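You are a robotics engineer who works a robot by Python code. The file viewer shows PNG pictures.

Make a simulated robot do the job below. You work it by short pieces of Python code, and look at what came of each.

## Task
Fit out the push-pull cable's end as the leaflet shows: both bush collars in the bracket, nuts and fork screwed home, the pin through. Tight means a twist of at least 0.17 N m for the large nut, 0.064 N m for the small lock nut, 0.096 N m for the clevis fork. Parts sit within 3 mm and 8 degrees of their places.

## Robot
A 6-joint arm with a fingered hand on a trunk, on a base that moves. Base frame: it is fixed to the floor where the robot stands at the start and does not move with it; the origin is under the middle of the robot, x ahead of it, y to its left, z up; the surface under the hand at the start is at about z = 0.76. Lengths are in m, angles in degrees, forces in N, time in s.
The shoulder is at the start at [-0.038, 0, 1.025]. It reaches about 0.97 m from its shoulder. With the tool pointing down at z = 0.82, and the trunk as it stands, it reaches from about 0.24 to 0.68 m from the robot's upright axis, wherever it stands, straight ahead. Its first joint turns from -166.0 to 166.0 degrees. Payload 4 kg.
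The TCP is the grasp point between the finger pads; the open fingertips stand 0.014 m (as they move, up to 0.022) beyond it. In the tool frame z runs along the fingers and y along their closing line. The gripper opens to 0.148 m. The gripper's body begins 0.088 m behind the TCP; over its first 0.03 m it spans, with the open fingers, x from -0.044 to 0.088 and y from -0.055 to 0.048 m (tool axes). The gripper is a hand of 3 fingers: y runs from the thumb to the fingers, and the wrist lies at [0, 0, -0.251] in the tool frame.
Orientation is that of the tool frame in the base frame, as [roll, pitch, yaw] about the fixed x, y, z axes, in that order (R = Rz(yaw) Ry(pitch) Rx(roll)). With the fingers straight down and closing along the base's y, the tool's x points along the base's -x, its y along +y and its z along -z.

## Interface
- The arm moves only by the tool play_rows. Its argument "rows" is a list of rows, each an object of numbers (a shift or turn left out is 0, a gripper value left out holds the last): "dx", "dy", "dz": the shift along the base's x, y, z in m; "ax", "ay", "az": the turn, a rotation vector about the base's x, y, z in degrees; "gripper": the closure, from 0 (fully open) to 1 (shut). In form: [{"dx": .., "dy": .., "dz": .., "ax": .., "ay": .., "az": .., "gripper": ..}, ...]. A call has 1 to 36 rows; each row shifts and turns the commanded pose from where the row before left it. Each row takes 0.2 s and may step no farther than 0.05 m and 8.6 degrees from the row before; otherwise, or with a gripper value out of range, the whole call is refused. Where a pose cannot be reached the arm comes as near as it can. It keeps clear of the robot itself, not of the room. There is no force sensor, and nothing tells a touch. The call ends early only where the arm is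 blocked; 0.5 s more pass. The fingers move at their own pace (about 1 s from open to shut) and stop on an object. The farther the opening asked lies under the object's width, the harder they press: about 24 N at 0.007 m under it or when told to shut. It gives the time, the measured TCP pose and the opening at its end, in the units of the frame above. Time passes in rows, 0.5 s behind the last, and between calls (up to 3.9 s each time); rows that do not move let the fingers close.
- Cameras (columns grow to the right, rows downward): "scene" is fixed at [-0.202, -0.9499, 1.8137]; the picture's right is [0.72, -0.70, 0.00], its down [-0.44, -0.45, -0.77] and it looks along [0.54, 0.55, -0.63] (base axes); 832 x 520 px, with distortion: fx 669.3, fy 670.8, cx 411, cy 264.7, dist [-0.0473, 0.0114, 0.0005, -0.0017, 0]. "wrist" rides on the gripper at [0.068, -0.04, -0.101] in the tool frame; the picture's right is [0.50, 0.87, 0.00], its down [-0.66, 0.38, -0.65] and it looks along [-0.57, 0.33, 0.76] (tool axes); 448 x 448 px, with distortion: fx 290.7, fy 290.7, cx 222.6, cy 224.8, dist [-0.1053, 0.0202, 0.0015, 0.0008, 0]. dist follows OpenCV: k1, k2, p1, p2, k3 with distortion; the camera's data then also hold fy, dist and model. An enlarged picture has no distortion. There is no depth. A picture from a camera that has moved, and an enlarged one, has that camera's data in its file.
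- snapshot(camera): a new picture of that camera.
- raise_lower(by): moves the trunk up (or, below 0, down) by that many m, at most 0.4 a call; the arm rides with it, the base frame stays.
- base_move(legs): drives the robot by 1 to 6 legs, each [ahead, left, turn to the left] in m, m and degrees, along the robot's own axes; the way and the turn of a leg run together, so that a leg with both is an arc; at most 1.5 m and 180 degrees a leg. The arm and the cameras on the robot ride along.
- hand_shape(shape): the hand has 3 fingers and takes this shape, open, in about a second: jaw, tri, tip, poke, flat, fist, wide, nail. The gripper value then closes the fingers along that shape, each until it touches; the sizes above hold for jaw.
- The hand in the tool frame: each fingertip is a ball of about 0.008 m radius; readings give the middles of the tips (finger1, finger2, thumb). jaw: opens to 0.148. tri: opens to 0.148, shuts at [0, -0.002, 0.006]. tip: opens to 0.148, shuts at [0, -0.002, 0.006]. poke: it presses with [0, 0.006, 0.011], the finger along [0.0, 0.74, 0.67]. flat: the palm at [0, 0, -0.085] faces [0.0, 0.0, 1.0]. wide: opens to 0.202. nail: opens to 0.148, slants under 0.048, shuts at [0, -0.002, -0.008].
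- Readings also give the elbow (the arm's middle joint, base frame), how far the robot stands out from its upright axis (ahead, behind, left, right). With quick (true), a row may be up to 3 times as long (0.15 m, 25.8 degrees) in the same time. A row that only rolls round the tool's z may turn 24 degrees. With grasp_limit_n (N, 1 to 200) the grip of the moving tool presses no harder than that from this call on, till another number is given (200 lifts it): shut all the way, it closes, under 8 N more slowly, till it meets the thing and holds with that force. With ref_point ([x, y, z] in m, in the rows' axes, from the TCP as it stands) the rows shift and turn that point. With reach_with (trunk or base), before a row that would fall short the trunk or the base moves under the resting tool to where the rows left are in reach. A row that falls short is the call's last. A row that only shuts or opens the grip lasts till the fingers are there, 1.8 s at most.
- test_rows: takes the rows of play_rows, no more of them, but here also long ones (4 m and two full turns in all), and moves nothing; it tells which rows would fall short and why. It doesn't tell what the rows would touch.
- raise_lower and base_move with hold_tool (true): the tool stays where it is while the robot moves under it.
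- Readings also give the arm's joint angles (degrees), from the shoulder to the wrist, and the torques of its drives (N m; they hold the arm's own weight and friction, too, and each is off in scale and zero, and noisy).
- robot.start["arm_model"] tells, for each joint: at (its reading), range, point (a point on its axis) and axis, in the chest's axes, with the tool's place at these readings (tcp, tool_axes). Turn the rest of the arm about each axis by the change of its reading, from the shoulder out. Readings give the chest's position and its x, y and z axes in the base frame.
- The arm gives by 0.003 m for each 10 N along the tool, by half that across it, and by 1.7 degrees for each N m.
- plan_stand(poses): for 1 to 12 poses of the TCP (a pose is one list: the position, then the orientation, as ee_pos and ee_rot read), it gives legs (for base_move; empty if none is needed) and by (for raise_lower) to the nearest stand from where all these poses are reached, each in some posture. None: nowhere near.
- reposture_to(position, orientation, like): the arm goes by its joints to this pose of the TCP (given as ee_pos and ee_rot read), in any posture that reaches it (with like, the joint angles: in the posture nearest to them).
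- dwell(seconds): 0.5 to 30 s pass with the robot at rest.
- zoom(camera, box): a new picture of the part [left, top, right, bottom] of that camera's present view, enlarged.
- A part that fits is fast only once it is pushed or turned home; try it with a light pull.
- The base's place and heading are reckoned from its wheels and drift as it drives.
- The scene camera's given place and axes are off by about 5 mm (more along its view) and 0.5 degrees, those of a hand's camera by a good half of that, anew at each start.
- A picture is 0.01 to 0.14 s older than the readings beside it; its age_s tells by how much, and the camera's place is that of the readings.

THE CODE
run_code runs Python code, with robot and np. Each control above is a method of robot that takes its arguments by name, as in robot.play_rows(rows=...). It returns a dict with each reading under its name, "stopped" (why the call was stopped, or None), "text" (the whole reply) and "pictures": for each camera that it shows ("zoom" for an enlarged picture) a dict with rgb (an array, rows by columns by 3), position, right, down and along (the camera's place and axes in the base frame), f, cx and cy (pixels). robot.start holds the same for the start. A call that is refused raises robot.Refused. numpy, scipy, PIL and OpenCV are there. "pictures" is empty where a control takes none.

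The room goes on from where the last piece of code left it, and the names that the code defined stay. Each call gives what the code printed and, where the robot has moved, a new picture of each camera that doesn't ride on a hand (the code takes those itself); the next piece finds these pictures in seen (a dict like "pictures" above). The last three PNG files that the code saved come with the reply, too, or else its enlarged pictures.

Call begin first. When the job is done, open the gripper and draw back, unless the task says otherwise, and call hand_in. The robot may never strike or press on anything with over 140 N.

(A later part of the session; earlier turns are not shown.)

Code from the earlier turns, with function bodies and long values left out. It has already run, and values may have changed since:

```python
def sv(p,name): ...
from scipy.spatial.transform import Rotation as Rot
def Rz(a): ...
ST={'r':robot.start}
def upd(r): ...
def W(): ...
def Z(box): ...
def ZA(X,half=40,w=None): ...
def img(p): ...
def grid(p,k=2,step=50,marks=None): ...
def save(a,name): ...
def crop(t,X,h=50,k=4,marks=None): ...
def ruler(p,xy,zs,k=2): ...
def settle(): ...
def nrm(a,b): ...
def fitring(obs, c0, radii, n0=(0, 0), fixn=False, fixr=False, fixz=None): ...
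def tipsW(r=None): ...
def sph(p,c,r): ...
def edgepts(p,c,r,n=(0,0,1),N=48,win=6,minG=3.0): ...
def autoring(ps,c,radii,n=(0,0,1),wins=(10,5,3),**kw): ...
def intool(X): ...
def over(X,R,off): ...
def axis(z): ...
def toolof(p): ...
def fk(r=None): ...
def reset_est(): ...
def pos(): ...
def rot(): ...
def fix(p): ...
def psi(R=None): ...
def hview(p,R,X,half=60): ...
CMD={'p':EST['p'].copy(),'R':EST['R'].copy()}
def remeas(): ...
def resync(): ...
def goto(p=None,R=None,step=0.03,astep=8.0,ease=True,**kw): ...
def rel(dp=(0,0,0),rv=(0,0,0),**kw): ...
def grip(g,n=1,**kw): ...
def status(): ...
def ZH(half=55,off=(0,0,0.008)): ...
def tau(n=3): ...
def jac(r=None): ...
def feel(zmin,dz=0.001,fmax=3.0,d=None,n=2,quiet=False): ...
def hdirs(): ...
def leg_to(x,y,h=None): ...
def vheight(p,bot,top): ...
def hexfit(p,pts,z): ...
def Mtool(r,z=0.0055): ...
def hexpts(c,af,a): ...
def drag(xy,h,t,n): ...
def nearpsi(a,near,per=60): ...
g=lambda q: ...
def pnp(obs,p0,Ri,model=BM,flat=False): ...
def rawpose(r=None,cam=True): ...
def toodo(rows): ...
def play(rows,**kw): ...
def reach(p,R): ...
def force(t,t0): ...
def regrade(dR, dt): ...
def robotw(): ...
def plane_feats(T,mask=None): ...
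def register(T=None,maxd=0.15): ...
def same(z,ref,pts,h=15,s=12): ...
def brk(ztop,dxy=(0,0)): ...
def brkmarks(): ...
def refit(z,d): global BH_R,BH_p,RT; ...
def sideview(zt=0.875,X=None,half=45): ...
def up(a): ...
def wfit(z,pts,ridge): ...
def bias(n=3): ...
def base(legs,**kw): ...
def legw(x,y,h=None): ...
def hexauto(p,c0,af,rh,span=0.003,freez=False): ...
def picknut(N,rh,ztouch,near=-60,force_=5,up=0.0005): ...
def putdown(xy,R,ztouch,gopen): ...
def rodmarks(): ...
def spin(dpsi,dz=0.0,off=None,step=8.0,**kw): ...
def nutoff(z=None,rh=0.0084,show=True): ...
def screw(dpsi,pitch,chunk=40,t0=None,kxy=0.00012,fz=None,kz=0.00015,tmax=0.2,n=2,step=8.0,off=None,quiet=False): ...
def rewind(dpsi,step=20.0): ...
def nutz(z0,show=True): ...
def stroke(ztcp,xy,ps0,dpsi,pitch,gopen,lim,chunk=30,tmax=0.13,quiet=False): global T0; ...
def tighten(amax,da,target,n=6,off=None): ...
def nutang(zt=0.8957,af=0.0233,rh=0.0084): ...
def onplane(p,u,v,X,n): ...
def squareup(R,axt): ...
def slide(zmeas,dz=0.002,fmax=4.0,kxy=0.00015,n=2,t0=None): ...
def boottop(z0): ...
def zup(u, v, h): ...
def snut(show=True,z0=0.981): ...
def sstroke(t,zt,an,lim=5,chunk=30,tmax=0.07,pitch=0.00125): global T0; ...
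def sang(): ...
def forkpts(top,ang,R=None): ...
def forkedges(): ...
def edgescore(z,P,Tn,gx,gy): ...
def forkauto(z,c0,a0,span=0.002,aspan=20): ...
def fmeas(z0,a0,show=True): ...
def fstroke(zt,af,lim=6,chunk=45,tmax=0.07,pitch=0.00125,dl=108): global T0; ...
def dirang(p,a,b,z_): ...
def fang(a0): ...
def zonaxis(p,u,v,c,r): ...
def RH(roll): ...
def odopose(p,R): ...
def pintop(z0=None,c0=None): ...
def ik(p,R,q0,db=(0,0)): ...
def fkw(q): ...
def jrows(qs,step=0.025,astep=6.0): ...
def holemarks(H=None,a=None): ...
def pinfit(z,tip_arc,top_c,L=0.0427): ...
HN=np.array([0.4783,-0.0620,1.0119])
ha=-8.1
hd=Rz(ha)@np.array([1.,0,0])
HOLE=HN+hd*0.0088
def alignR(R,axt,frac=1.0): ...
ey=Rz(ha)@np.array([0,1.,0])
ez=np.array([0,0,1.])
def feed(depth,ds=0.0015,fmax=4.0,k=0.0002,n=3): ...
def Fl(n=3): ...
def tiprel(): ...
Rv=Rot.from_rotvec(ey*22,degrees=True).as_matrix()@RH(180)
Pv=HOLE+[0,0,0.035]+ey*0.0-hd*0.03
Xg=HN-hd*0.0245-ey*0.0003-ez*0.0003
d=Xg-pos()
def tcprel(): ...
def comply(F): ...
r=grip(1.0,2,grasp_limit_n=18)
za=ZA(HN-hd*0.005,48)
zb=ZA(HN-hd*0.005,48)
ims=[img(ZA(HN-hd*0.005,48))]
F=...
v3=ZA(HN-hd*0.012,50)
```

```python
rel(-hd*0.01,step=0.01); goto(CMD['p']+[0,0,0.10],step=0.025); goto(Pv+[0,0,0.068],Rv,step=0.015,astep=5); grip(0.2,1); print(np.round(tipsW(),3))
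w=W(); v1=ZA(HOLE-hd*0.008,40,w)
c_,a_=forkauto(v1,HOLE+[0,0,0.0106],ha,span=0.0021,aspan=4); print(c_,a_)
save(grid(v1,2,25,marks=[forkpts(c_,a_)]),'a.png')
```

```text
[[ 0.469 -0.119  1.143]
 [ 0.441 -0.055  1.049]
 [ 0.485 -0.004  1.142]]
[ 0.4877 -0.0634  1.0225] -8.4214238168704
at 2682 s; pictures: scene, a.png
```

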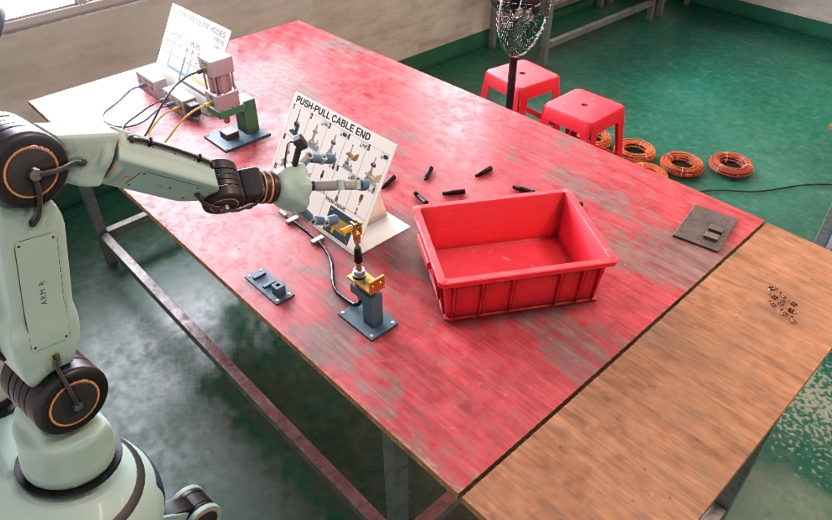

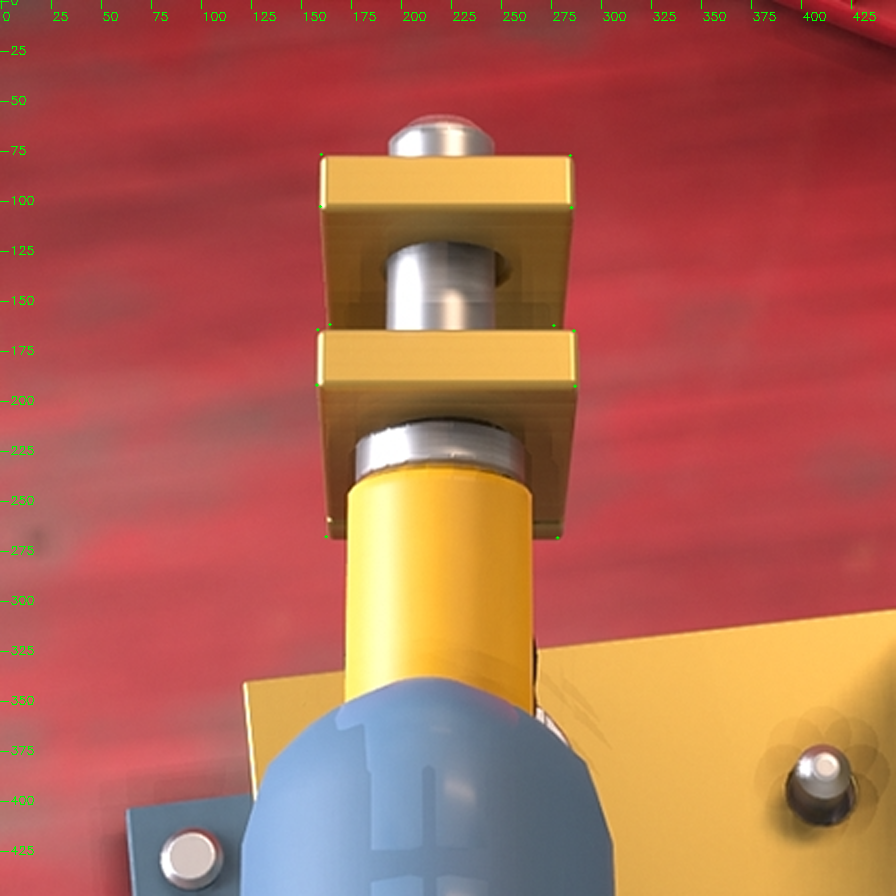

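```python
print('bracket edge',dirang(v1,(122.5,342),(447,305.5),0.8775),'plate edge',dirang(v1,(63,405),(122,399),0.766),'fork edge',dirang(v1,(160,192.5),(288,193),1.0222),dirang(v1,(161,77.5),(286,78),1.0222))
print('pin yaw',dirang(v1,(220,350),(220.7,77),1.0112))
grip(0.2,1)
Rside=Rot.from_rotvec(ey*10,degrees=True).as_matrix()@RH(0)
goto(HN-hd*0.085+[0,0,0.12],RH(180),step=0.015,astep=5)
Pside=HN-hd*0.085+[0,0,0.0]
print(ST['r']['joint angles'],reach(CMD['p'],RH(90)),ik(Pside,RH(90),ST['r']['joint angles']),ik(Pside+[0,0,-0.05],RH(90),ST['r']['joint angles']))
```

```text
bracket edge -1.4810795701773998 plate edge -2.2201781425523563 fork edge -8.389902288634659 -8.399853437958171
pin yaw -8.563842683574201
[-11.8, -7.1, 0.0, 142.6, 23.0, -58.7, 105.3] every row is in reach (array([-11. ,  14.5,   0. , 146.2,  19.1, -82.4,  25.2]), 0.0) (array([-10.7,  24.9,   0. , 145. ,  18.5, -91.1,  28.3]), 0.0)
at 2684 s; pictures: scene
```

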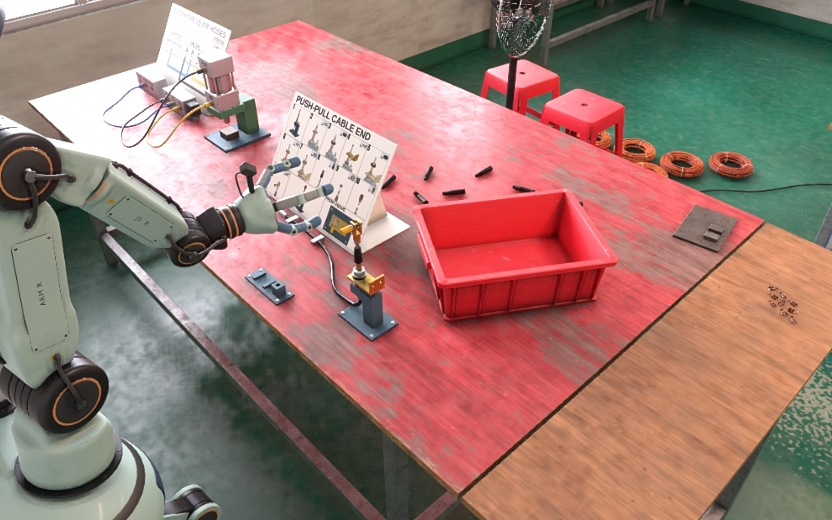

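```python
P1=HN-hd*0.078
goto(P1+[0,0,0.12],RH(90),step=0.015,astep=8); print(reach(P1+[0,0,-0.02],RH(90)))
goto(P1+[0,0,-0.02],step=0.02); print(np.round(tipsW(),3))
w=W(); s1=ZA(np.r_[HOLE[:2],0.99],75,w)
print(reach(P1+[0,0,-0.11],RH(90))); goto(P1+[0,0,-0.11],step=0.02); w2=W(); s2=ZA(np.r_[HOLE[:2],0.905],75,w2)
rot90=lambda p,m: np.ascontiguousarray(np.rot90(grid(p,2,0,marks=m),1))
ms=[np.r_[HOLE[:2],z_] for z_ in np.arange(0.86,1.031,0.01)]
save(np.hstack([rot90(s1,ms),rot90(s2,ms)]),'a.png')
```

```text
every row is in reach
[[ 0.413 -0.019  1.048]
 [ 0.4   -0.119  0.989]
 [ 0.413 -0.02   0.933]]
every row is in reach
at 2691 s; pictures: scene, a.png
```

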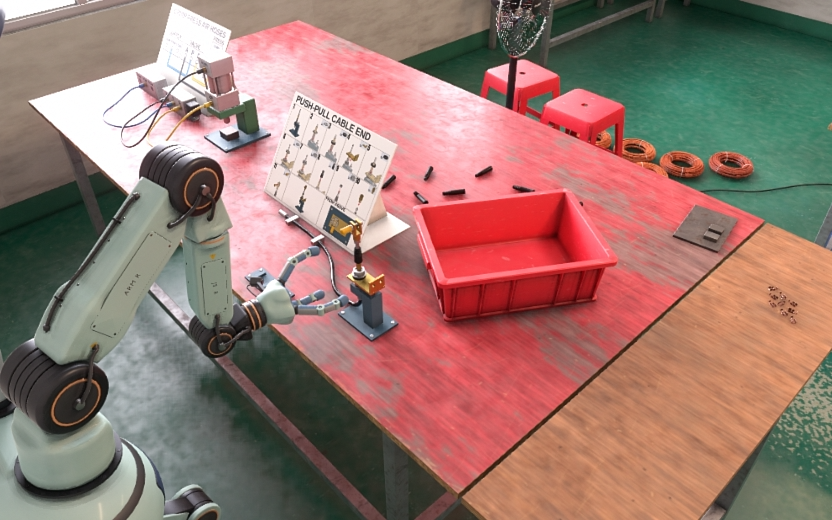

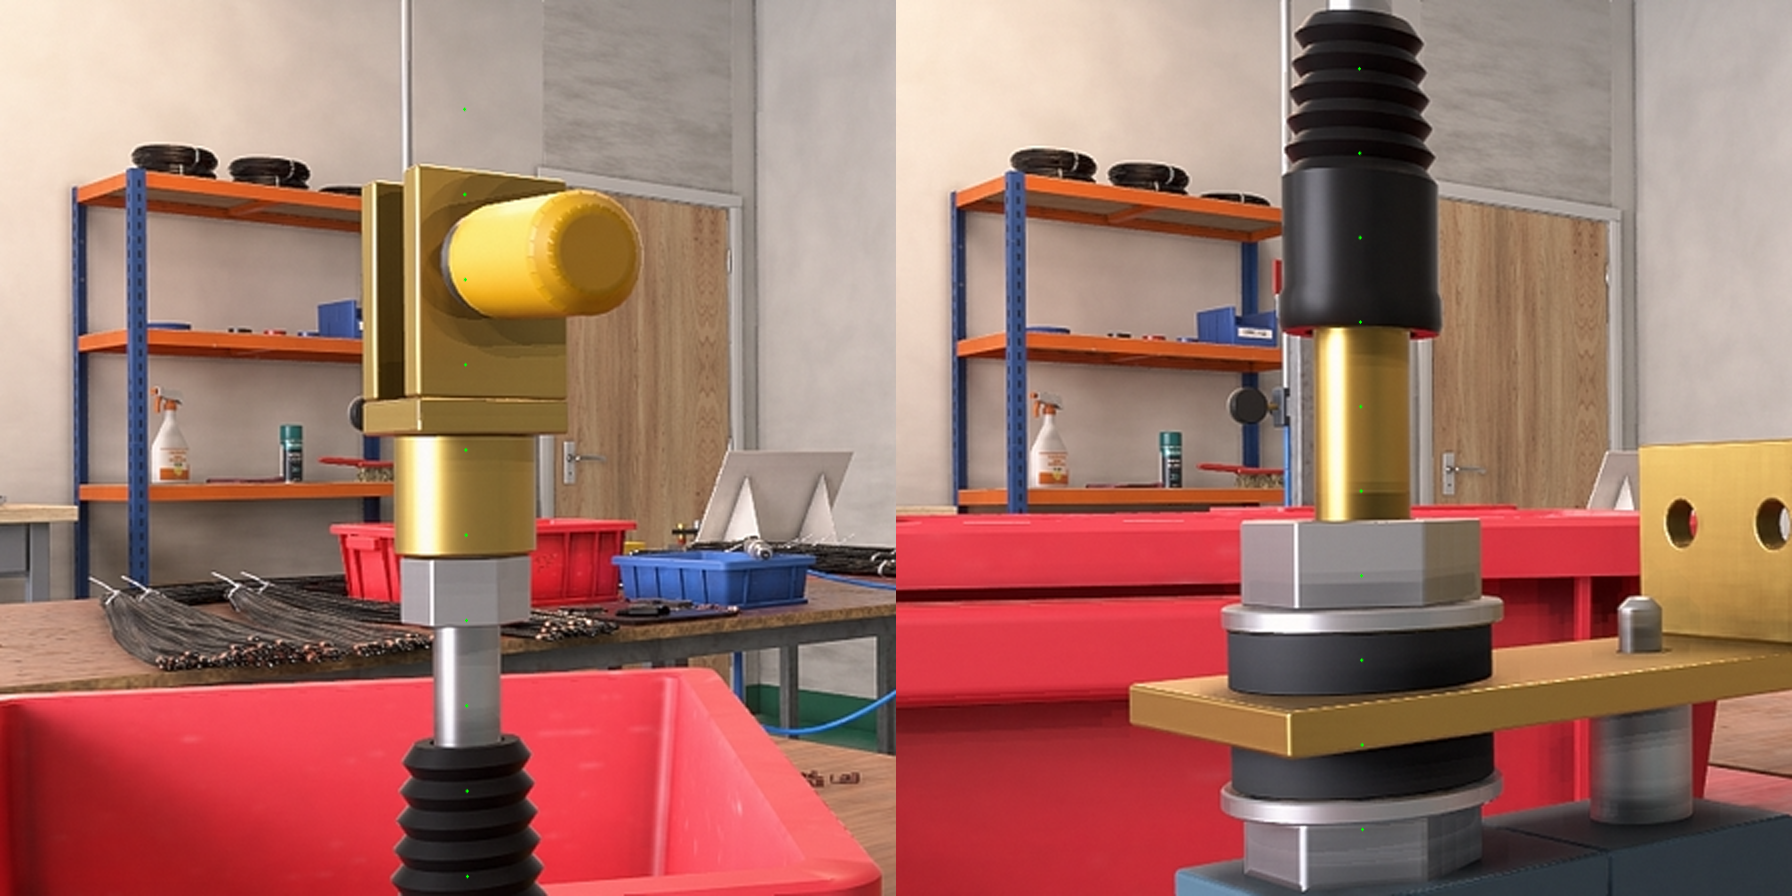

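```python
goto(P1,step=0.025); grip(0.76,2); goto(P1,RH(180),astep=8)
goto(HN-hd*0.045-ez*0.0008-bias(1),step=0.008); print(tcprel())
Xg=HN-hd*0.0245-ey*0.0004-ez*0.0005
goto(Xg-bias(1),step=0.005); d=Xg-pos(); print(np.round(d*1000,1))
if np.linalg.norm(d)>0.0006: rel(d*0.8,step=0.002)
T0=tau(8); grip(0.87,2); r=grip(1.0,3,grasp_limit_n=4); F=Fl(); print(tcprel(),r['grip_width'],r['fingertips'],np.round(F,1))
for i in range(4):
    if tcprel()[1]<-1.1 or F[1]>0.7: break
    rel(-ey*0.0005,step=0.002); F=Fl(); print('side',tcprel(),np.round(F,1))
for i in range(6):
    rel(hd*0.0008,step=0.002); F=Fl(2); print('push',tcprel(),np.round(F,1))
    if -F[0]>2.2: break
grip(1.0,2,grasp_limit_n=2.5); grip(0.9,3); grip(0.85,2); grip(0.78,2); print(tcprel())
v3=ZA(HN-hd*0.012,50)
rel(-hd*0.04,step=0.006)
goto(CMD['p']+[0,0,0.10],step=0.025); goto(Pv+[0,0,0.068]-hd*0.008,Rv,step=0.015,astep=5); grip(0.2,1)
w=W(); v1=ZA(HOLE-hd*0.008,40,w)
c_,a_=forkauto(v1,HOLE+[0,0,0.0106],ha,span=0.0021,aspan=4); print(c_,a_)
save(np.hstack([grid(v3,2,25),grid(v1,2,25,marks=[forkpts(c_,a_)])]),'a.png')
```

```text
[-45.4   0.9  -1. ]
[ 0.2  1.2 -1.1]
[-23.2   0.2  -0.1] 0.0077 [[0.011, 0.0061, 0.0055], [-0.012, 0.0059, 0.0063], [-0.0002, -0.0114, 0.0058]] [ 0.4 -0.1  0.1]
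side [-24.5  -0.3  -0.1] [-0.1  0.  -0.1]
side [-24.4  -0.9  -0.6] [-0.   0.2  0. ]
side [-24.4  -0.9  -0.6] [-0.9  0.2  0.1]
side [-23.5  -2.   -1.1] [-0.4  0.9  0.4]
push [-23.1  -2.3  -1.2] [-1.2  1.4  0.3]
push [-22.9  -1.5  -0.6] [-2.7  0.9  0.4]
[-21.5  -1.7  -0.1]
[ 0.4879 -0.063   1.0225] -8.090865848573323
at 2723 s; pictures: scene, a.png
```

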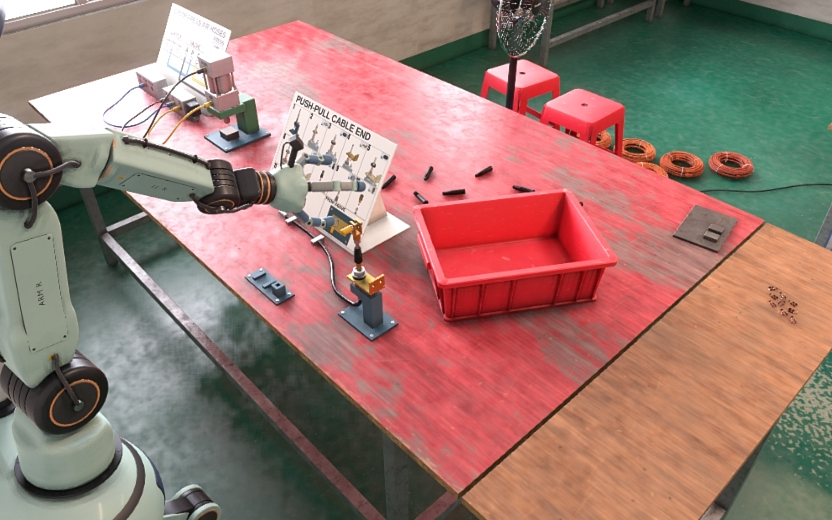

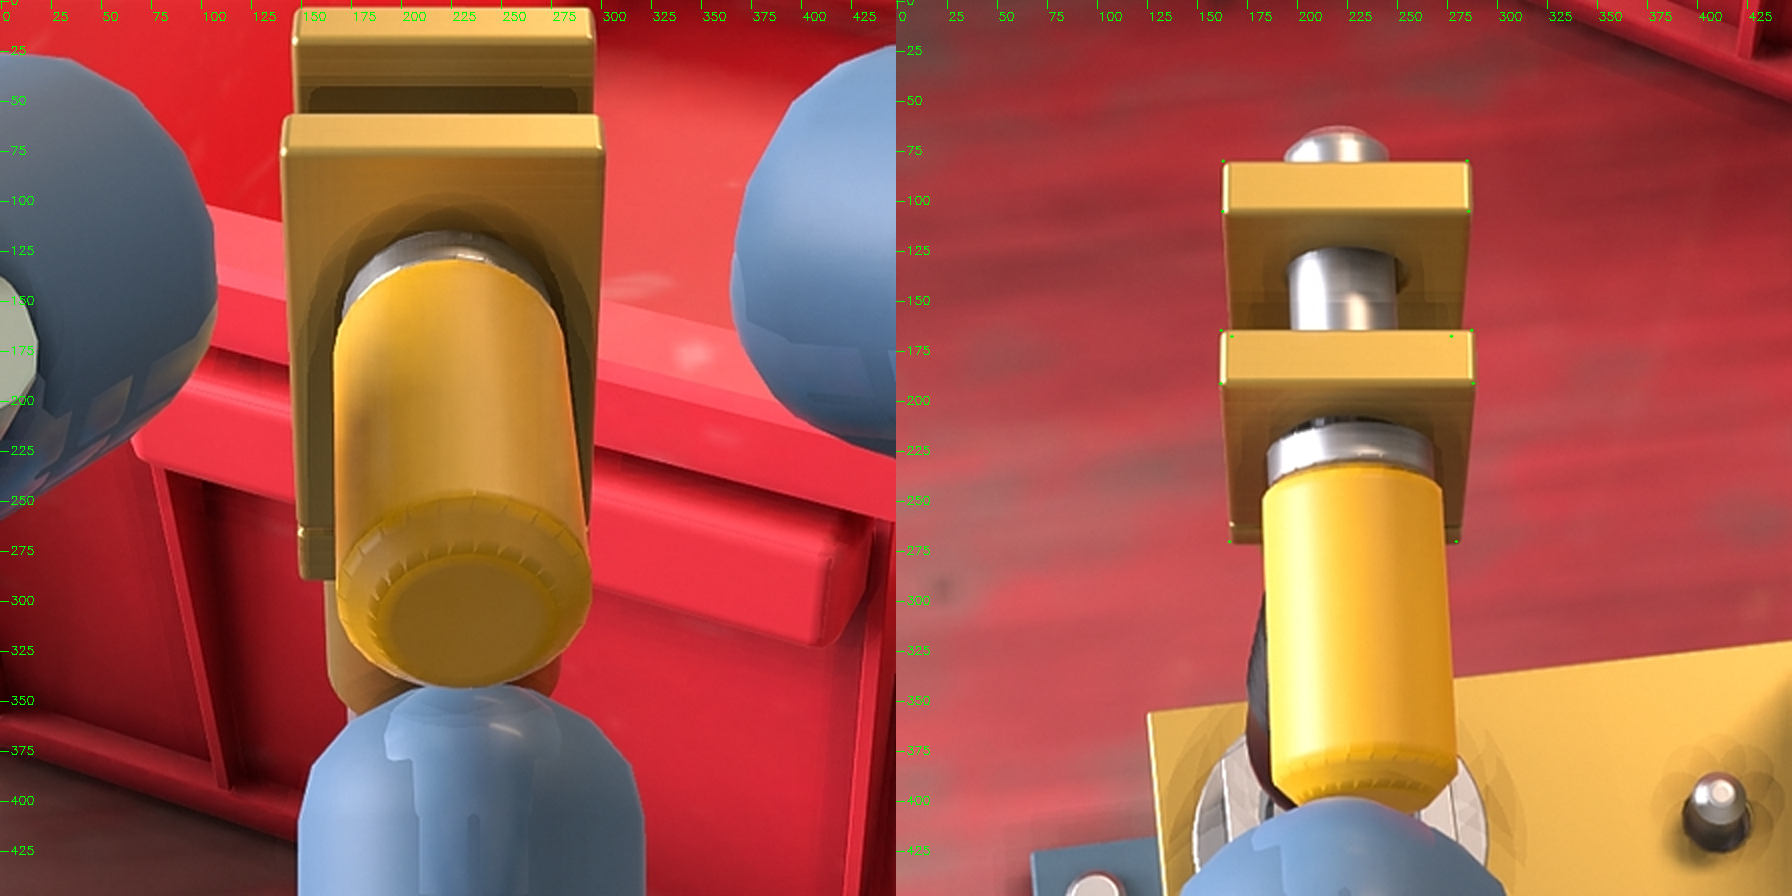

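```python
upd(robot.dwell(seconds=30)); w=W(); v4=ZA(HOLE-hd*0.008,40,w)
save(np.hstack([img(v1),img(v4)]),'a.png')
Pb=np.array([0.40,-0.05,1.22]); print(reach(Pb,Rv)); goto(CMD['p']+[0,0,0.06],step=0.02); goto(Pb,step=0.02); grip(0.0,2); status(); print(np.round(tipsW(),3))
s=robot.snapshot(camera='scene')['pictures']['scene']
save(np.vstack([np.asarray(robot.start['pictures']['scene']['rgb']).astype(np.uint8),np.asarray(s['rgb']).astype(np.uint8)]),'b.png')
zz=robot.zoom(camera='scene',box=[270,200,440,345])['pictures']['zoom']; sv(zz,'c.png')
```

```text
every row is in reach
t 2757.3 cmd [ 0.4  -0.05  1.22] psi 114.9 err [ 1.7 -0.4 -1.3  0.1 -0.1 -0.1] grip 0.1472 q7 31.2 tau [0.37, -6.2, 0.24, -8.15, -0.21, 0.09, -0.02]
[[ 0.412 -0.124  1.254]
 [ 0.377 -0.048  1.14 ]
 [ 0.432  0.017  1.255]]
at 2757 s; pictures: scene, a.png, b.png, c.png
```

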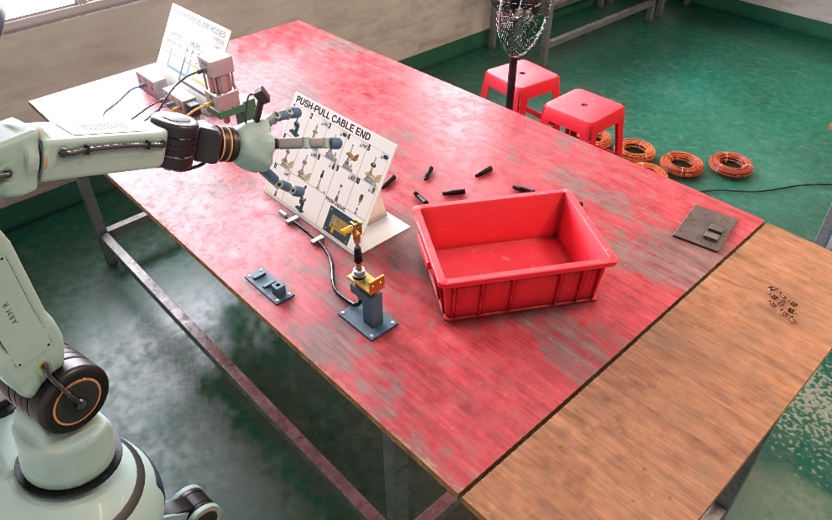

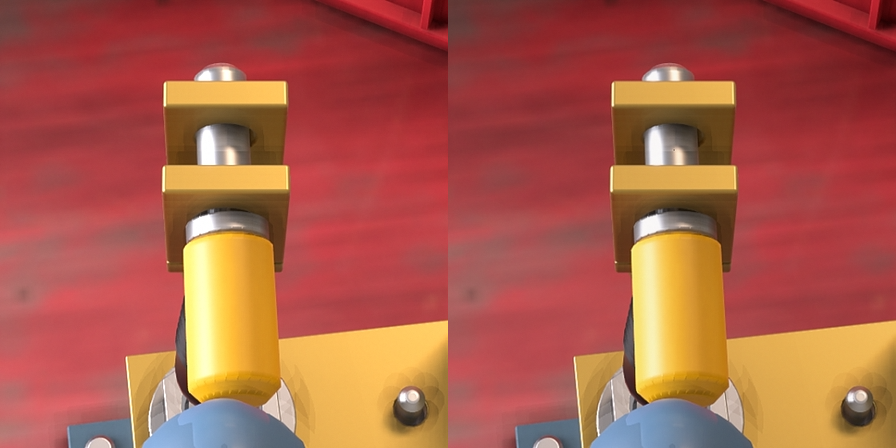

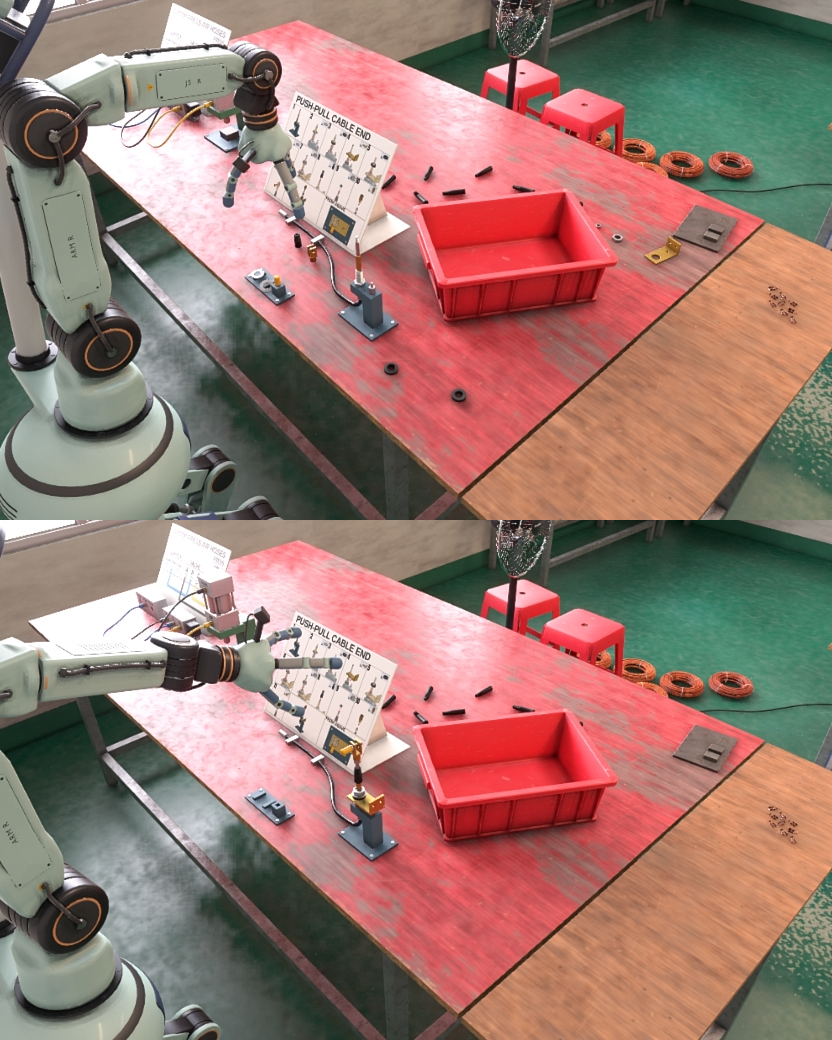

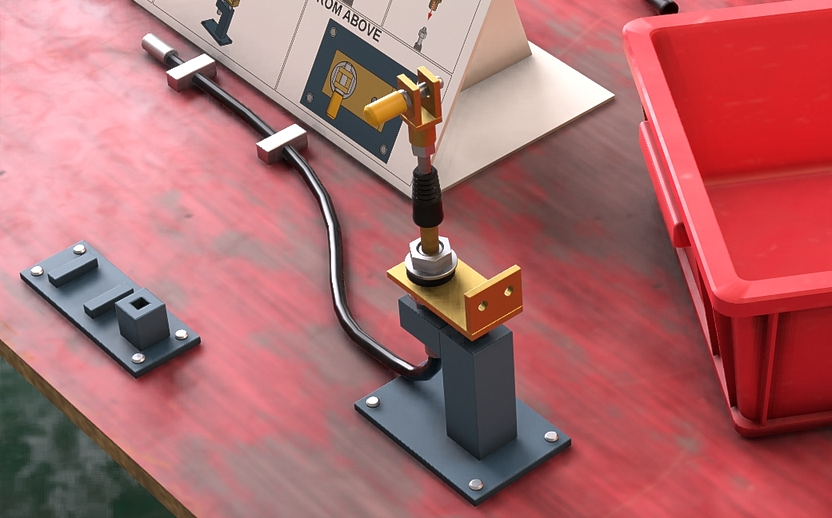

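Request:
hand_in()

```text
Handed in.
```

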